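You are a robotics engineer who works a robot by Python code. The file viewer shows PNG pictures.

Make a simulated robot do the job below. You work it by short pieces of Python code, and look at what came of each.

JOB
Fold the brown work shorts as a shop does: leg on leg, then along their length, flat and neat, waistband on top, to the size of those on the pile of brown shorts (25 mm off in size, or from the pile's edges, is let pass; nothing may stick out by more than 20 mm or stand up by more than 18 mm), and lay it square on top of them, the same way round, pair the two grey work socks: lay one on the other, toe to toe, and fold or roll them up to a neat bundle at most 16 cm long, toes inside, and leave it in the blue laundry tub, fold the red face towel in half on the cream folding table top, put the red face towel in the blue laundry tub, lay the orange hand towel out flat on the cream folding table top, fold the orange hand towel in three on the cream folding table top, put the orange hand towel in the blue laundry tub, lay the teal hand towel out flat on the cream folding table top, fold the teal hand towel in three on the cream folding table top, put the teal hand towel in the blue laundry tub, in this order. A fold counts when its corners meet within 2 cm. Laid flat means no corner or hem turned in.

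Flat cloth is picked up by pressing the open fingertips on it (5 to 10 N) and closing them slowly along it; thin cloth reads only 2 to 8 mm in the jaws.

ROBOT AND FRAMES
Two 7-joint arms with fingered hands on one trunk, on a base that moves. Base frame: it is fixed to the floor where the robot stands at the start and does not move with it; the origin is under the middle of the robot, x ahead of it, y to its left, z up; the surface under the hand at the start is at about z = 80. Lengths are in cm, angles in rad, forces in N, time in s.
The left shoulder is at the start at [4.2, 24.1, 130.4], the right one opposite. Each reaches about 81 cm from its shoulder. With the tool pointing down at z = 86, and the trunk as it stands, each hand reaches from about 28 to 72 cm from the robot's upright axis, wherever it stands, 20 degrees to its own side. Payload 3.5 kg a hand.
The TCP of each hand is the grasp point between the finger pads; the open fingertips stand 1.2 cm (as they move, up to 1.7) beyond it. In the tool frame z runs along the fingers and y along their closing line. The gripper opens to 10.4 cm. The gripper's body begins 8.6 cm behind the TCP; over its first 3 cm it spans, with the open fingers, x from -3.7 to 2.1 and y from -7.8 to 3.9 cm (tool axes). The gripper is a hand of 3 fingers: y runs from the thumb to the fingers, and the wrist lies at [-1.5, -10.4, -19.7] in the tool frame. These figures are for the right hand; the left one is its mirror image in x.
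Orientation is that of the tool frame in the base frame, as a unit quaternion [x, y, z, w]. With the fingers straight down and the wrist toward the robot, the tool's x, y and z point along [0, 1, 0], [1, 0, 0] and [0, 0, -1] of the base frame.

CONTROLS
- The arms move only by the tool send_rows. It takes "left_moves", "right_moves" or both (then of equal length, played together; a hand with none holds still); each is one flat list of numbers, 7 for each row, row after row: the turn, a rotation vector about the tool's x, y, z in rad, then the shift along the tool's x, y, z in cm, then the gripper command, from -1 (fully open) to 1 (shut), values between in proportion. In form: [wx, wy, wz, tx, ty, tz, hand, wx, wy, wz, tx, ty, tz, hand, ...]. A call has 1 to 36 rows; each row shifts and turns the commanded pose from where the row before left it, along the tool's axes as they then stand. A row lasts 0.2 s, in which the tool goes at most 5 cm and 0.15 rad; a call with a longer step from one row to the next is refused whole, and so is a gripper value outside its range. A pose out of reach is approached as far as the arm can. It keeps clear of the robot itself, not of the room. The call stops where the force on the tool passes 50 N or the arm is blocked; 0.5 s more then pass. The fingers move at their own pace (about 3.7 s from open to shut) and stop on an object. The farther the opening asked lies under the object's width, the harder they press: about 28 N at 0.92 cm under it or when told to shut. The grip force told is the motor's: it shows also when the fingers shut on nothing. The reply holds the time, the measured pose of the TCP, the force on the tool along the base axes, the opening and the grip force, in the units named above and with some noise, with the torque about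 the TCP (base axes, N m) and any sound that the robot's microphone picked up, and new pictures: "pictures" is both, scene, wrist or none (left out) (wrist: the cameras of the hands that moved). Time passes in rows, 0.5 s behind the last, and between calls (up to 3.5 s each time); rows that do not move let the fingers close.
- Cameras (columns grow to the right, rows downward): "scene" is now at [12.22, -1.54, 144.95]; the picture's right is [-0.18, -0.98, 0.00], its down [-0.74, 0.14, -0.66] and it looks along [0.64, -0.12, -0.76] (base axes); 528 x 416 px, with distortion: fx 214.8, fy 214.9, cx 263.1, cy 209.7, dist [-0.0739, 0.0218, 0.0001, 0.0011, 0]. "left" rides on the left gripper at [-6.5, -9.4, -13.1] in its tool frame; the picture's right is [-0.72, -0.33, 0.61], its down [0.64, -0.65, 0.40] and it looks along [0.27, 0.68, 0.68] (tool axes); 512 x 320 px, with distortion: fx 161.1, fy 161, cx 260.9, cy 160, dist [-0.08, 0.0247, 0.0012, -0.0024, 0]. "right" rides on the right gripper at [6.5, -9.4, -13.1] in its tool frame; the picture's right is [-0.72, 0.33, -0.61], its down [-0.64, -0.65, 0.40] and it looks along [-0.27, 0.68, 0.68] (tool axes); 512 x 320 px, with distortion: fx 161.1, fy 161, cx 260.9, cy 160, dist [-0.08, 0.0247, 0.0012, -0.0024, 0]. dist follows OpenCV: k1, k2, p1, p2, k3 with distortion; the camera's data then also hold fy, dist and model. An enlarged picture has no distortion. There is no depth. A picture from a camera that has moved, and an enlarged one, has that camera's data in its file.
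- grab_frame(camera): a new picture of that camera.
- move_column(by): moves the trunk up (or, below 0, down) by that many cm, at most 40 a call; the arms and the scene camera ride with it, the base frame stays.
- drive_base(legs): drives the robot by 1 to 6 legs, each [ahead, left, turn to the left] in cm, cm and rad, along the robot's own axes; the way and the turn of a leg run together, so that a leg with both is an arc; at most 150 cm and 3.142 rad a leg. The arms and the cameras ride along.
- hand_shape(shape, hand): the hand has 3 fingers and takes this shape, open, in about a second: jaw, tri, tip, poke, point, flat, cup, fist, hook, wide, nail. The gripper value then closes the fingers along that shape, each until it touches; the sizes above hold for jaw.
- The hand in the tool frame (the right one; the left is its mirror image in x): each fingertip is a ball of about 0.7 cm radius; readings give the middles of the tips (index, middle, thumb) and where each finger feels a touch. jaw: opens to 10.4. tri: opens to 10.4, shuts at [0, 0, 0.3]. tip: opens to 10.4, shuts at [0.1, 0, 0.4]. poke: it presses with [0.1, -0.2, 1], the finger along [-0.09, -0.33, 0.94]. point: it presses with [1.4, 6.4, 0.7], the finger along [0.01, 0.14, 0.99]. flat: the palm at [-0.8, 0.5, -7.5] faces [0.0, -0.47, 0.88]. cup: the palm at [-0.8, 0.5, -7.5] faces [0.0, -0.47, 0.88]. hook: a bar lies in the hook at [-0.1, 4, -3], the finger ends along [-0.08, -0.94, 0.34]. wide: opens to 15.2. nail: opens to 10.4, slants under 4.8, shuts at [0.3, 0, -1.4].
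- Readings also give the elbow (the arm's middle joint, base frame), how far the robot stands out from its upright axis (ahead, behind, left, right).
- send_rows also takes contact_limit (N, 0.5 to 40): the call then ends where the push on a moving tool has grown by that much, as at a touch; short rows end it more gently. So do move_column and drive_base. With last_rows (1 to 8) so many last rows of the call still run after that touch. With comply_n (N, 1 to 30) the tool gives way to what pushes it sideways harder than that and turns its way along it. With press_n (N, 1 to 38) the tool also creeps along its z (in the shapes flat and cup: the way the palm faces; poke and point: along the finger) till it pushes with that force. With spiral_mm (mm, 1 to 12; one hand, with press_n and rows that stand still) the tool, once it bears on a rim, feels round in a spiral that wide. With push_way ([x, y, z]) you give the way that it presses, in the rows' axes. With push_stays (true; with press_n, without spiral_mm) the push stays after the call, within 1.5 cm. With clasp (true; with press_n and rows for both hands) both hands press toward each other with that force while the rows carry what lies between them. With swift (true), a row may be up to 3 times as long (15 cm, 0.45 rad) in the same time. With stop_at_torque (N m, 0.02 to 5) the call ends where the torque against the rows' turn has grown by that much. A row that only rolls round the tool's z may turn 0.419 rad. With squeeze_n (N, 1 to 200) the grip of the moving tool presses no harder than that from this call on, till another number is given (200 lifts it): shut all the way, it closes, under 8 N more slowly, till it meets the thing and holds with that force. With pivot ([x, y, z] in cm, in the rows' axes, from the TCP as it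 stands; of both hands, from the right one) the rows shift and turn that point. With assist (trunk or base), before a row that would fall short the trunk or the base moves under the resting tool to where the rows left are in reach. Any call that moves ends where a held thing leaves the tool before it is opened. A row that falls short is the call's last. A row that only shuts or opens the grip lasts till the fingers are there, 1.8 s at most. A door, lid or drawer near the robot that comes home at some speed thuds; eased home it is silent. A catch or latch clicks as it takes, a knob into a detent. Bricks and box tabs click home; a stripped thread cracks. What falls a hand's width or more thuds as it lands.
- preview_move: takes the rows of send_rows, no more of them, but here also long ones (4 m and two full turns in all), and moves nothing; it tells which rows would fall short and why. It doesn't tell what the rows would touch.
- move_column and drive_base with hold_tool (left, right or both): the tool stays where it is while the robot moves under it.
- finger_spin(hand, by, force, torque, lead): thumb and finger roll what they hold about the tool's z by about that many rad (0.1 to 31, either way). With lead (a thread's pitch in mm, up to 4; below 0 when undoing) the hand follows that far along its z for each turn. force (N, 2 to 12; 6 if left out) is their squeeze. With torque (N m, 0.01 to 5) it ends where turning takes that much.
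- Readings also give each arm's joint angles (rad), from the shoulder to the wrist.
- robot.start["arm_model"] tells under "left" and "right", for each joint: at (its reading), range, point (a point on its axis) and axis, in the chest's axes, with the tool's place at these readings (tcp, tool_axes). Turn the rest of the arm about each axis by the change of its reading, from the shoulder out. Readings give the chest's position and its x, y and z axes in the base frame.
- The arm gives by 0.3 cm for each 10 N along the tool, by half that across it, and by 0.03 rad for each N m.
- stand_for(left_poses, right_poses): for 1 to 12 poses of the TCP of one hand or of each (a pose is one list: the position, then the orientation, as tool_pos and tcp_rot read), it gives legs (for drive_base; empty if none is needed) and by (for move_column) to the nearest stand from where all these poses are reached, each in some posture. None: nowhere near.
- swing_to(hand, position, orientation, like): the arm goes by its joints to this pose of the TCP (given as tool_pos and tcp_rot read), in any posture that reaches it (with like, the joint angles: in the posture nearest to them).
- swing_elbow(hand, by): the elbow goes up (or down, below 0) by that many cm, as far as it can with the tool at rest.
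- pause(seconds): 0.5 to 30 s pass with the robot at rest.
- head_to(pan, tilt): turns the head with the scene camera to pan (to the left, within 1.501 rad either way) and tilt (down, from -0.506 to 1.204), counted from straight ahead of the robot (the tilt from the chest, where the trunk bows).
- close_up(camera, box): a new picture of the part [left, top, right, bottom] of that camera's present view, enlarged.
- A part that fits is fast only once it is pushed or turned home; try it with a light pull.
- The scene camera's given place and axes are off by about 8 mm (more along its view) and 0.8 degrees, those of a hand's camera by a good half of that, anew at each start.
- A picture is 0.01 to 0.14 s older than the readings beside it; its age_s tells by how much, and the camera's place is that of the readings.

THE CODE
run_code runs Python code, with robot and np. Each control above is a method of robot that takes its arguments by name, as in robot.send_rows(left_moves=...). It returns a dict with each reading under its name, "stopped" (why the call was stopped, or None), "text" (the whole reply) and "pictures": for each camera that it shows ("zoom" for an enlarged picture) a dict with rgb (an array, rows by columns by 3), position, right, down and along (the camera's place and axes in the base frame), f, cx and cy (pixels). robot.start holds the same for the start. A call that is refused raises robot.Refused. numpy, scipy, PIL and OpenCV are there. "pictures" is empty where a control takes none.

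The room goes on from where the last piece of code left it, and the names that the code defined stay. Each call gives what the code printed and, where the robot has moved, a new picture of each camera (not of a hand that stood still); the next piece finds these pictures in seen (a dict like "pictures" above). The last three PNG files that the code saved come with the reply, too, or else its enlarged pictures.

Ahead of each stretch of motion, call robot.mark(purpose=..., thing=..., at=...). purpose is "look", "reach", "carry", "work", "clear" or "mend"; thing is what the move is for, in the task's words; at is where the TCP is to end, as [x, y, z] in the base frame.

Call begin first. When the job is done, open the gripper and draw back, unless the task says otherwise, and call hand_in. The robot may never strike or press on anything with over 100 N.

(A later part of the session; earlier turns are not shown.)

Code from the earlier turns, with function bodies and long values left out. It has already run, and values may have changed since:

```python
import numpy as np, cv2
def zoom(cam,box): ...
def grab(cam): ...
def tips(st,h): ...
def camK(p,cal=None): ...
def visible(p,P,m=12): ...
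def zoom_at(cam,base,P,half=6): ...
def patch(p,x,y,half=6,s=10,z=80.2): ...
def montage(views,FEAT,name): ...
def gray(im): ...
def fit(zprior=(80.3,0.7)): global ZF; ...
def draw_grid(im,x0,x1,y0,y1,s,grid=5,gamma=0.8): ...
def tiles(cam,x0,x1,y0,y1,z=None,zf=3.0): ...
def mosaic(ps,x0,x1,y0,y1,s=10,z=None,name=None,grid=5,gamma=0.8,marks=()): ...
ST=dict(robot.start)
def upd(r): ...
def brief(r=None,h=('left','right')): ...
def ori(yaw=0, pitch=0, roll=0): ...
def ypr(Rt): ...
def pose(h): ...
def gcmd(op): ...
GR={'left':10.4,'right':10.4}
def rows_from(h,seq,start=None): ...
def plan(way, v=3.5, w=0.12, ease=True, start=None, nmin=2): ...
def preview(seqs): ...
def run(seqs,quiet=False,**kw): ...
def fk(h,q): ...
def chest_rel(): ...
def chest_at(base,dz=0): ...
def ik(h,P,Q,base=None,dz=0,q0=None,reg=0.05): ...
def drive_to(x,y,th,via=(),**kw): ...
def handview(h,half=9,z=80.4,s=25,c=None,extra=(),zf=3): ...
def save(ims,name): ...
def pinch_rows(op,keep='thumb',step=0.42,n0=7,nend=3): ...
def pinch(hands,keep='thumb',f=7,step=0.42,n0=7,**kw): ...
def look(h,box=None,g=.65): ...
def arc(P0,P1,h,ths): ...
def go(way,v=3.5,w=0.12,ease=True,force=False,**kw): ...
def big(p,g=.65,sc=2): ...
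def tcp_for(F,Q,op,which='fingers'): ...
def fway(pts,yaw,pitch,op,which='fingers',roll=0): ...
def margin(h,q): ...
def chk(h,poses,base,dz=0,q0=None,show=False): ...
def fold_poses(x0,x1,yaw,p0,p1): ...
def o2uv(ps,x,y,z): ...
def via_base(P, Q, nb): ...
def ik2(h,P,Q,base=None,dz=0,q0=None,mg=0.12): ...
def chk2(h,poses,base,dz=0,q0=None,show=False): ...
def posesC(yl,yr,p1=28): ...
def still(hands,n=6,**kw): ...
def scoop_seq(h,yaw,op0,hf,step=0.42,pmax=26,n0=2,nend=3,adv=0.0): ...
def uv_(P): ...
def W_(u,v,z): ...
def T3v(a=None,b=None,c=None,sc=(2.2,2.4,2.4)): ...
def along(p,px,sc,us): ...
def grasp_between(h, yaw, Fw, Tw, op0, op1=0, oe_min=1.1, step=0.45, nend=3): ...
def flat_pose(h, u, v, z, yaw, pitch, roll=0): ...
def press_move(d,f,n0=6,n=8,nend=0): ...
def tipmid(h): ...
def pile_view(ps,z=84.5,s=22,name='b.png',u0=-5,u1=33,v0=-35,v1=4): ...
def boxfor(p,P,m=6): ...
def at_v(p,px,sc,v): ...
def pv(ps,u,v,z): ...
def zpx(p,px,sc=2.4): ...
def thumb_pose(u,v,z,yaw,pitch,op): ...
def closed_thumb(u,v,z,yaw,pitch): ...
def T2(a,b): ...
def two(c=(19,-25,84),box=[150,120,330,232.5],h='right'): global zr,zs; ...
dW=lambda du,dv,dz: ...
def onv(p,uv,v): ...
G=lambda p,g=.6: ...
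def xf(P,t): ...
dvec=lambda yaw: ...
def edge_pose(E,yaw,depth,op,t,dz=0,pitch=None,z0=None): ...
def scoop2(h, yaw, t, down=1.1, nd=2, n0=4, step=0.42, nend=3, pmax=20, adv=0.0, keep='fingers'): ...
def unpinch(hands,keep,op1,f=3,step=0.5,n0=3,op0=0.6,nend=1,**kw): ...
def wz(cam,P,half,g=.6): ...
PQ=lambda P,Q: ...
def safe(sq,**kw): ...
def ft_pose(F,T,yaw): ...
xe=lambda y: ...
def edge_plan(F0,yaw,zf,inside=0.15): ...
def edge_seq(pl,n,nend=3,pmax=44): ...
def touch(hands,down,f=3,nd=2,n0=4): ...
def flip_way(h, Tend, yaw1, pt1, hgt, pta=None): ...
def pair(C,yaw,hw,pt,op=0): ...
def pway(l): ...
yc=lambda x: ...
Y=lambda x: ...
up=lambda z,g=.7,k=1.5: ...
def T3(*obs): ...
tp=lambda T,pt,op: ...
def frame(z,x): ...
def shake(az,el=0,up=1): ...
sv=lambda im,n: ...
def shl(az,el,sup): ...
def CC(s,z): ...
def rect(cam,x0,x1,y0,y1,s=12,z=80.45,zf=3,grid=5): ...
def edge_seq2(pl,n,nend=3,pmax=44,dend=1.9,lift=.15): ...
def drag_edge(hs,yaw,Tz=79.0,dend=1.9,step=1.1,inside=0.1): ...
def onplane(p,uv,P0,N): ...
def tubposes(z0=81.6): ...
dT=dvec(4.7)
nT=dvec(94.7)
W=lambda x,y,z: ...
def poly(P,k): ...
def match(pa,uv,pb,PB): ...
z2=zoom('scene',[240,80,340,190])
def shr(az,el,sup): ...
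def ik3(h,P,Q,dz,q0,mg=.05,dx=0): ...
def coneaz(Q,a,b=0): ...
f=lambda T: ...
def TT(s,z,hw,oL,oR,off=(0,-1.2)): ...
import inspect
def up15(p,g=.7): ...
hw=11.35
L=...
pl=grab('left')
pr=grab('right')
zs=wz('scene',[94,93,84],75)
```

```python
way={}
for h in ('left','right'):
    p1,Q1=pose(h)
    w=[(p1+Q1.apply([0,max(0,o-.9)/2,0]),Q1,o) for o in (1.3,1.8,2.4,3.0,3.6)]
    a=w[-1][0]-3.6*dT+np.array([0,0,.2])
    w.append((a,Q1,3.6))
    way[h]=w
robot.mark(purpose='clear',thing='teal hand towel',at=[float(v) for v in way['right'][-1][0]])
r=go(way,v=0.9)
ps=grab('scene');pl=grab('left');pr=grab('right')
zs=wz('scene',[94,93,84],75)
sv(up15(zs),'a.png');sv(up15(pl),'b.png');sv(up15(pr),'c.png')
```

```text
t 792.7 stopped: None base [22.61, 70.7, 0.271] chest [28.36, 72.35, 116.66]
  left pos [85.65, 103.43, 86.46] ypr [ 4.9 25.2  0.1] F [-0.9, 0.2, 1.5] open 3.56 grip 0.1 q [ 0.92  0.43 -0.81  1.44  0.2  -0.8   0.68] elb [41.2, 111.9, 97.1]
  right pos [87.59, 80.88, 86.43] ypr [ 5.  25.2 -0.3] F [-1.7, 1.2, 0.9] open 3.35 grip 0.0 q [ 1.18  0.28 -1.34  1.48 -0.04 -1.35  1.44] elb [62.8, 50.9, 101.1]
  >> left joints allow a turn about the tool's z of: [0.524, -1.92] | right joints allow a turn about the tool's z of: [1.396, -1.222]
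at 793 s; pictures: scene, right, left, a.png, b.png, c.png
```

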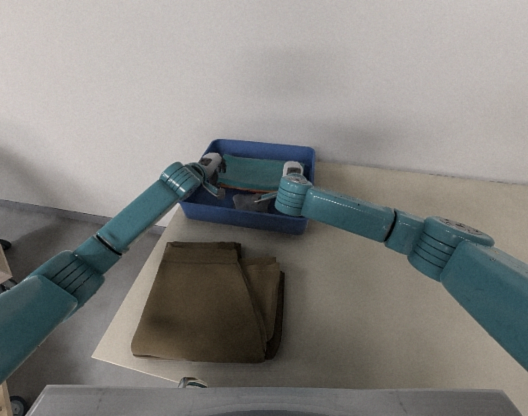

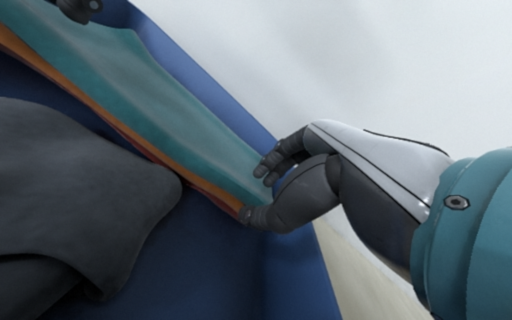

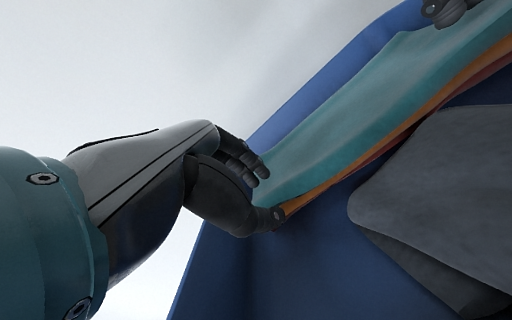

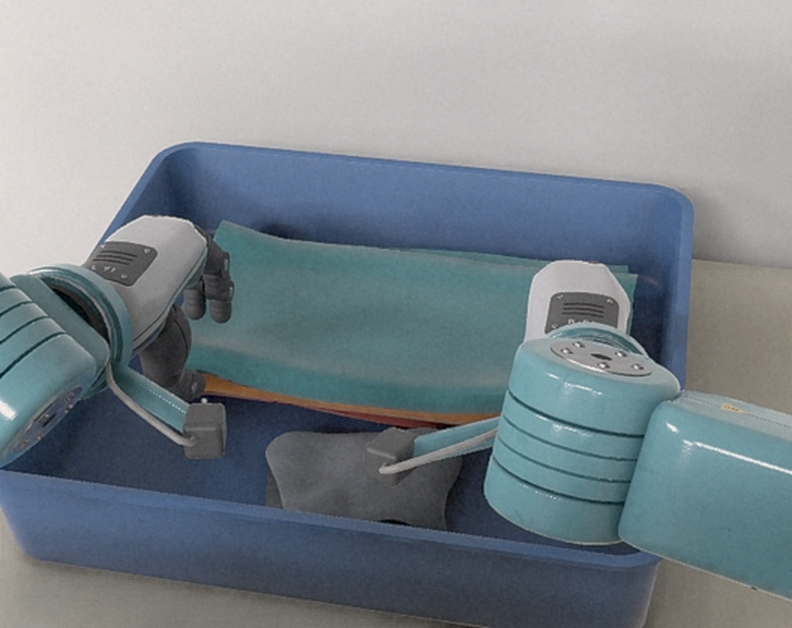

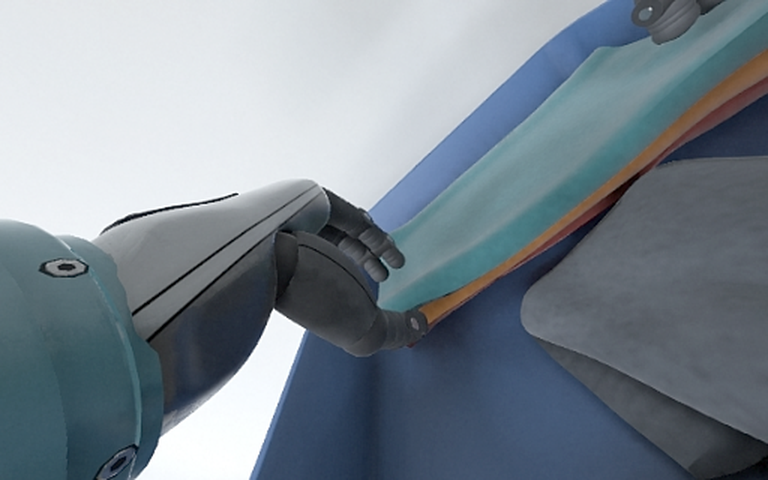

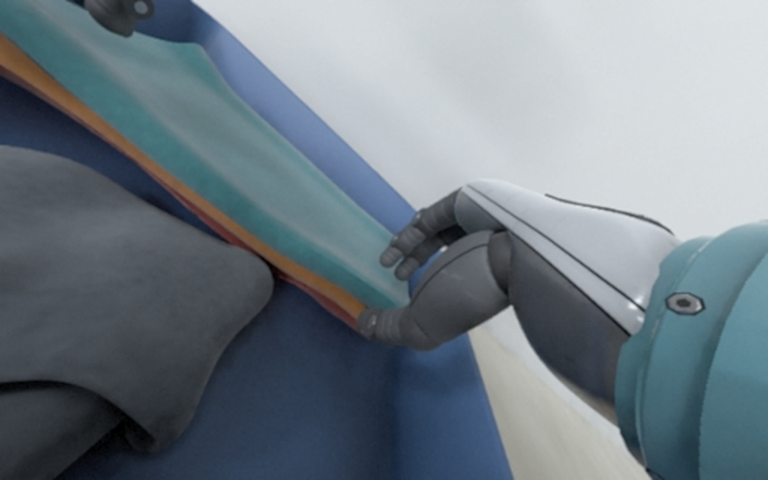

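```python
bx,by,bh=ST['robot x, y, heading']
def rel(a,l,z): return np.array([bx+a*np.cos(bh)-l*np.sin(bh),by+a*np.sin(bh)+l*np.cos(bh),z])
way={}
for h,sg in (('left',1),('right',-1)):
    p1,Q1=pose(h)
    way[h]=[(p1-0.9*dT+[0,0,3.3],Q1,3.6),(p1-2.0*dT+[0,0,12],Q1,4.2),(p1-9*dT+sg*3*nT+[0,0,18.5],ori(5+sg*3,27),6.5),(rel(46,sg*33,106),ori(np.degrees(bh)+sg*5,28),10.4)]
robot.mark(purpose='clear',thing='teal hand towel',at=[float(v) for v in way['right'][-1][0]])
r=go(way,v=2.6)
ps=grab('scene')
zs=wz('scene',[90,93,84],72)
z2=wz('scene',[52,91,86],100)
sv(up15(zs),'a.png');sv(up15(z2),'b.png')
```

```text
PREVIEW: left hand would fall short: row 20, 21, 22 (row 20: joint 4 at its end (1 is at the shoulder); short by 2.1 cm and 0.017 rad; the last pose is in reach with the trunk moved by 10.0 cm; with assist the robot looks for a place from which the rows are in reach)
right hand would fall short: row 18, 19, 20, 21, 22 (row 18: joint 4 at its end (1 is at the shoulder); short by 1.9 cm and 0.017 rad; the last pose is in reach with the trunk moved by 10.0 cm; with assist the robot looks for a place from which the rows are in reach)
left fingertips at the last pose, as now bent (base frame): [[60.5, 115.0, 106.7], [59.9, 116.6, 106.7], [56.1, 114.0, 104.4]]
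right fingertips at the last pose, as now bent (base frame): [[77.9, 52.1, 106.7], [78.3, 50.5, 106.7], [73.6, 50.7, 104.4]]
Traceback (most recent call last):
  File "code293", line 8, in <module>
    r=go(way,v=2.6)
  File "code23", line 10, in go
    if not force: raise RuntimeError('not run')
                  ^^^^^^^^^^^^^^^^^^^^^^^^^^^^^
RuntimeError: not run
at 793 s; pictures: scene
```

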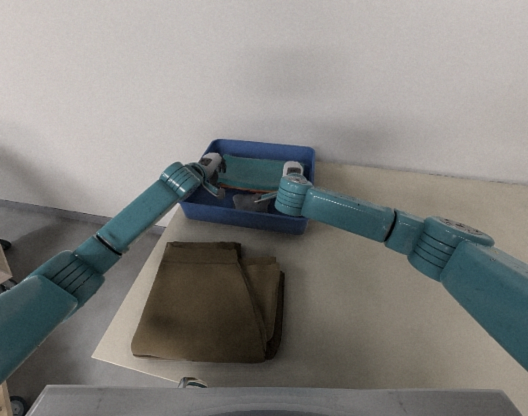

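```python
way={}
for h,sg in (('left',1),('right',-1)):
    p1,Q1=pose(h)
    way[h]=[(p1-0.9*dT+[0,0,3.3],Q1,3.6),(p1-2.0*dT+[0,0,11],Q1,4.2),(p1-7*dT+sg*3*nT+[0,0,16],ori(5+sg*3,28),6.5),(rel(53,34 if sg>0 else -27,104),ori(np.degrees(bh)+sg*4,32),10.4)]
robot.mark(purpose='clear',thing='teal hand towel',at=[float(v) for v in way['right'][-1][0]])
r=go(way,v=2.6)
ps=grab('scene')
zs=wz('scene',[90,93,84],72)
z2=wz('scene',[52,91,86],100)
sv(up15(zs),'a.png');sv(up15(z2),'b.png')
```

```text
t 796.8 stopped: None base [22.61, 70.7, 0.271] chest [28.37, 72.35, 116.7]
  left pos [64.53, 117.65, 103.93] ypr [20.1 32.  -0.6] F [-0.4, -0.3, 1.7] open 9.64 grip 0.1 q [ 0.5   1.31 -0.28  2.36  0.44 -1.09  1.09] elb [21.6, 125.4, 109.2]
  right pos [80.84, 58.81, 103.9] ypr [11.5 32.2  0.1] F [-2.3, 1.4, 0.8] open 9.53 grip 0.0 q [ 1.18  1.19 -1.02  2.42  0.33 -1.32  1.29] elb [55.5, 26.7, 110.7]
  >> left joints allow a turn about the tool's z of: [0.524, -0.873] | right joints allow a turn about the tool's z of: [0.698, -4.363]
at 800 s; pictures: scene, right, left, a.png, b.png
```

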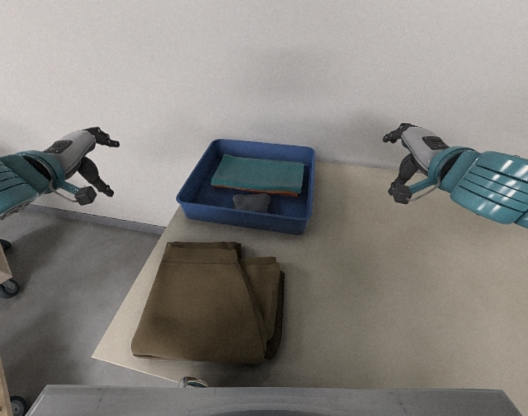

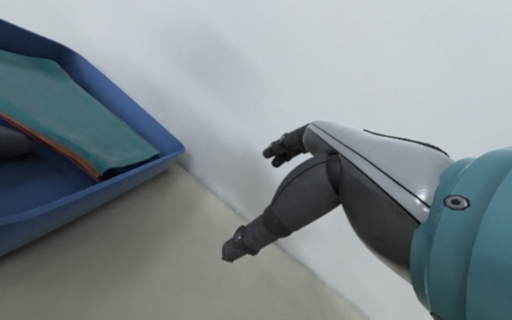

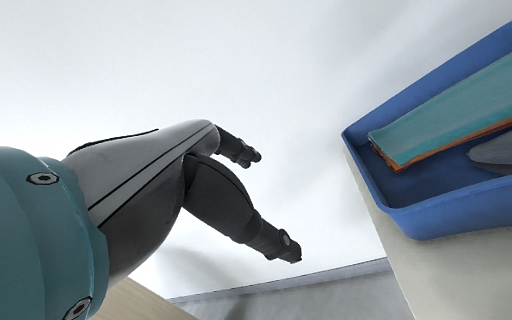

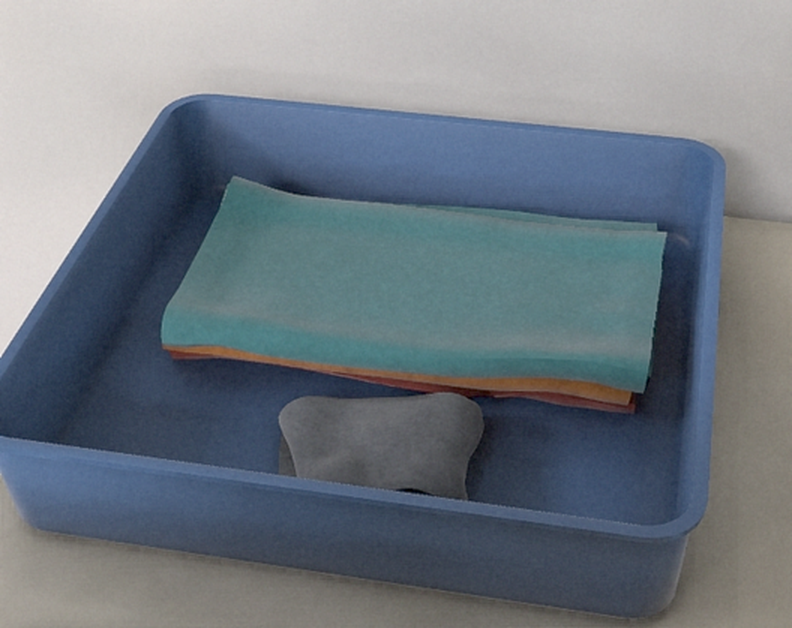

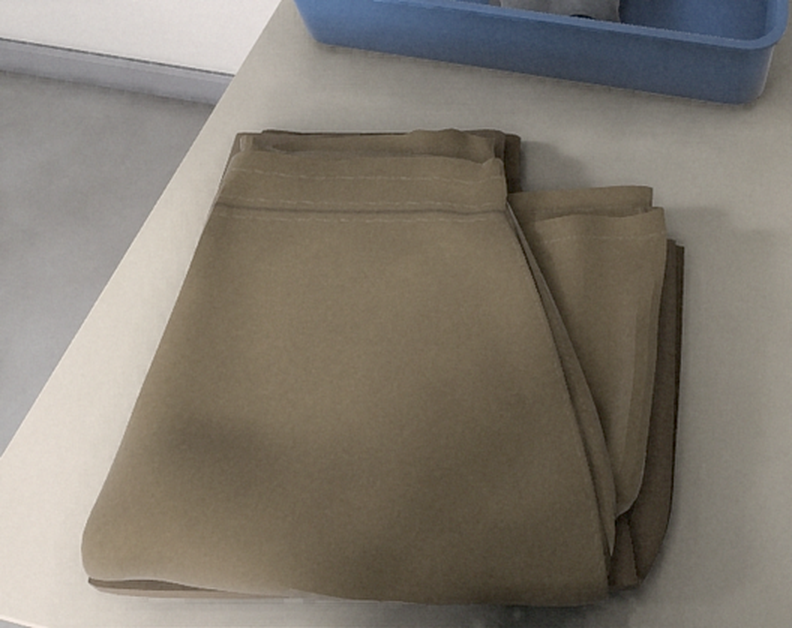

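```python
zl=wz('left',[94,106,84],55);zr=wz('right',[96,80,84],60)
sv(up15(zl),'a.png');sv(up15(zr),'b.png')
im=rect('scene',78,110,72,114,s=18,z=84.6)
sv(im,'c.png') if isinstance(im,np.ndarray) else im.save('c.png')
print(ST['left_opening'],ST['right_opening'])
```

```text
9.64 9.53
at 805 s; pictures: a.png, b.png, c.png
```

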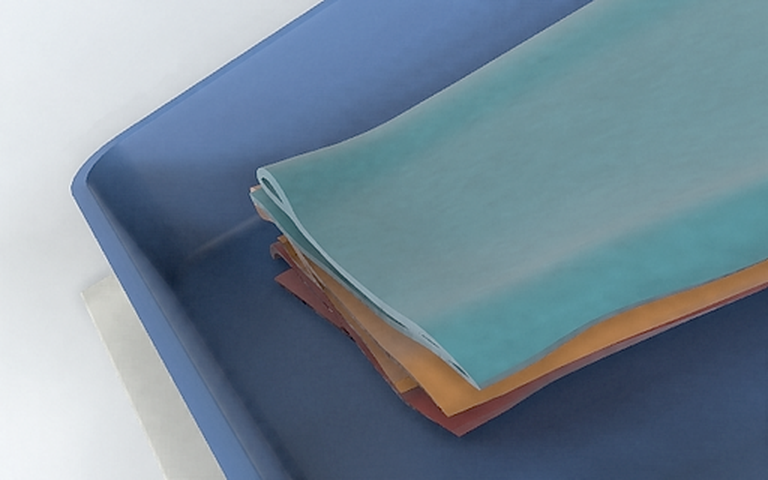

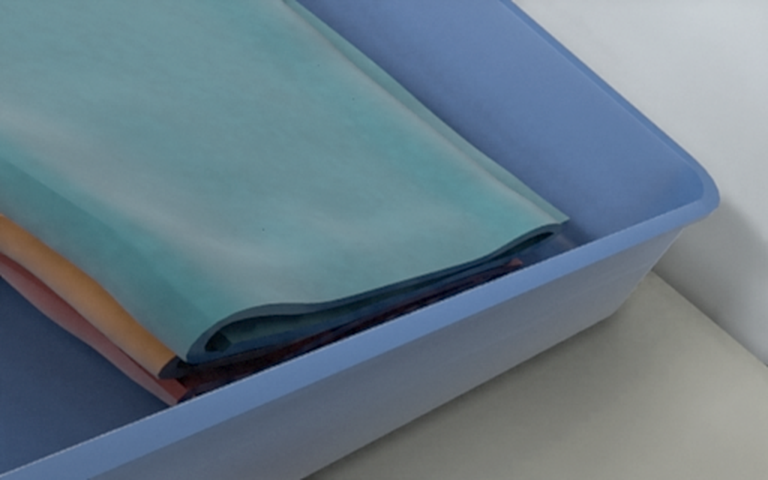

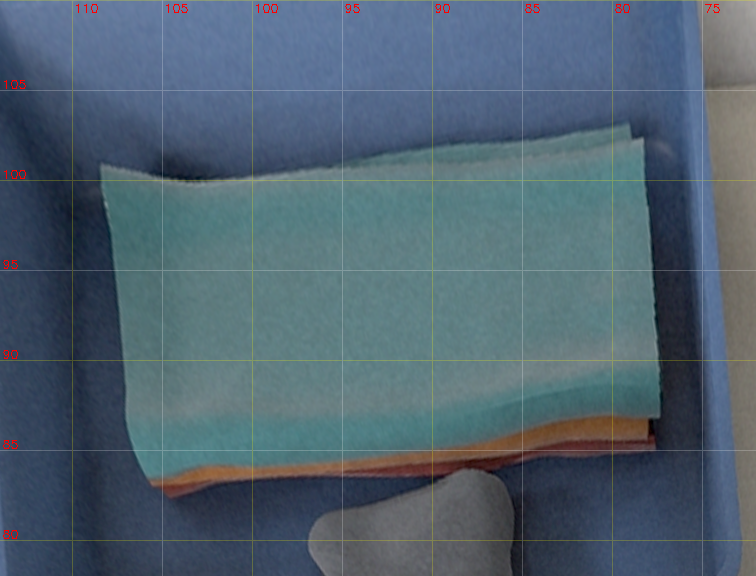

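Request:
hand_in()

```text
Handed in.
```

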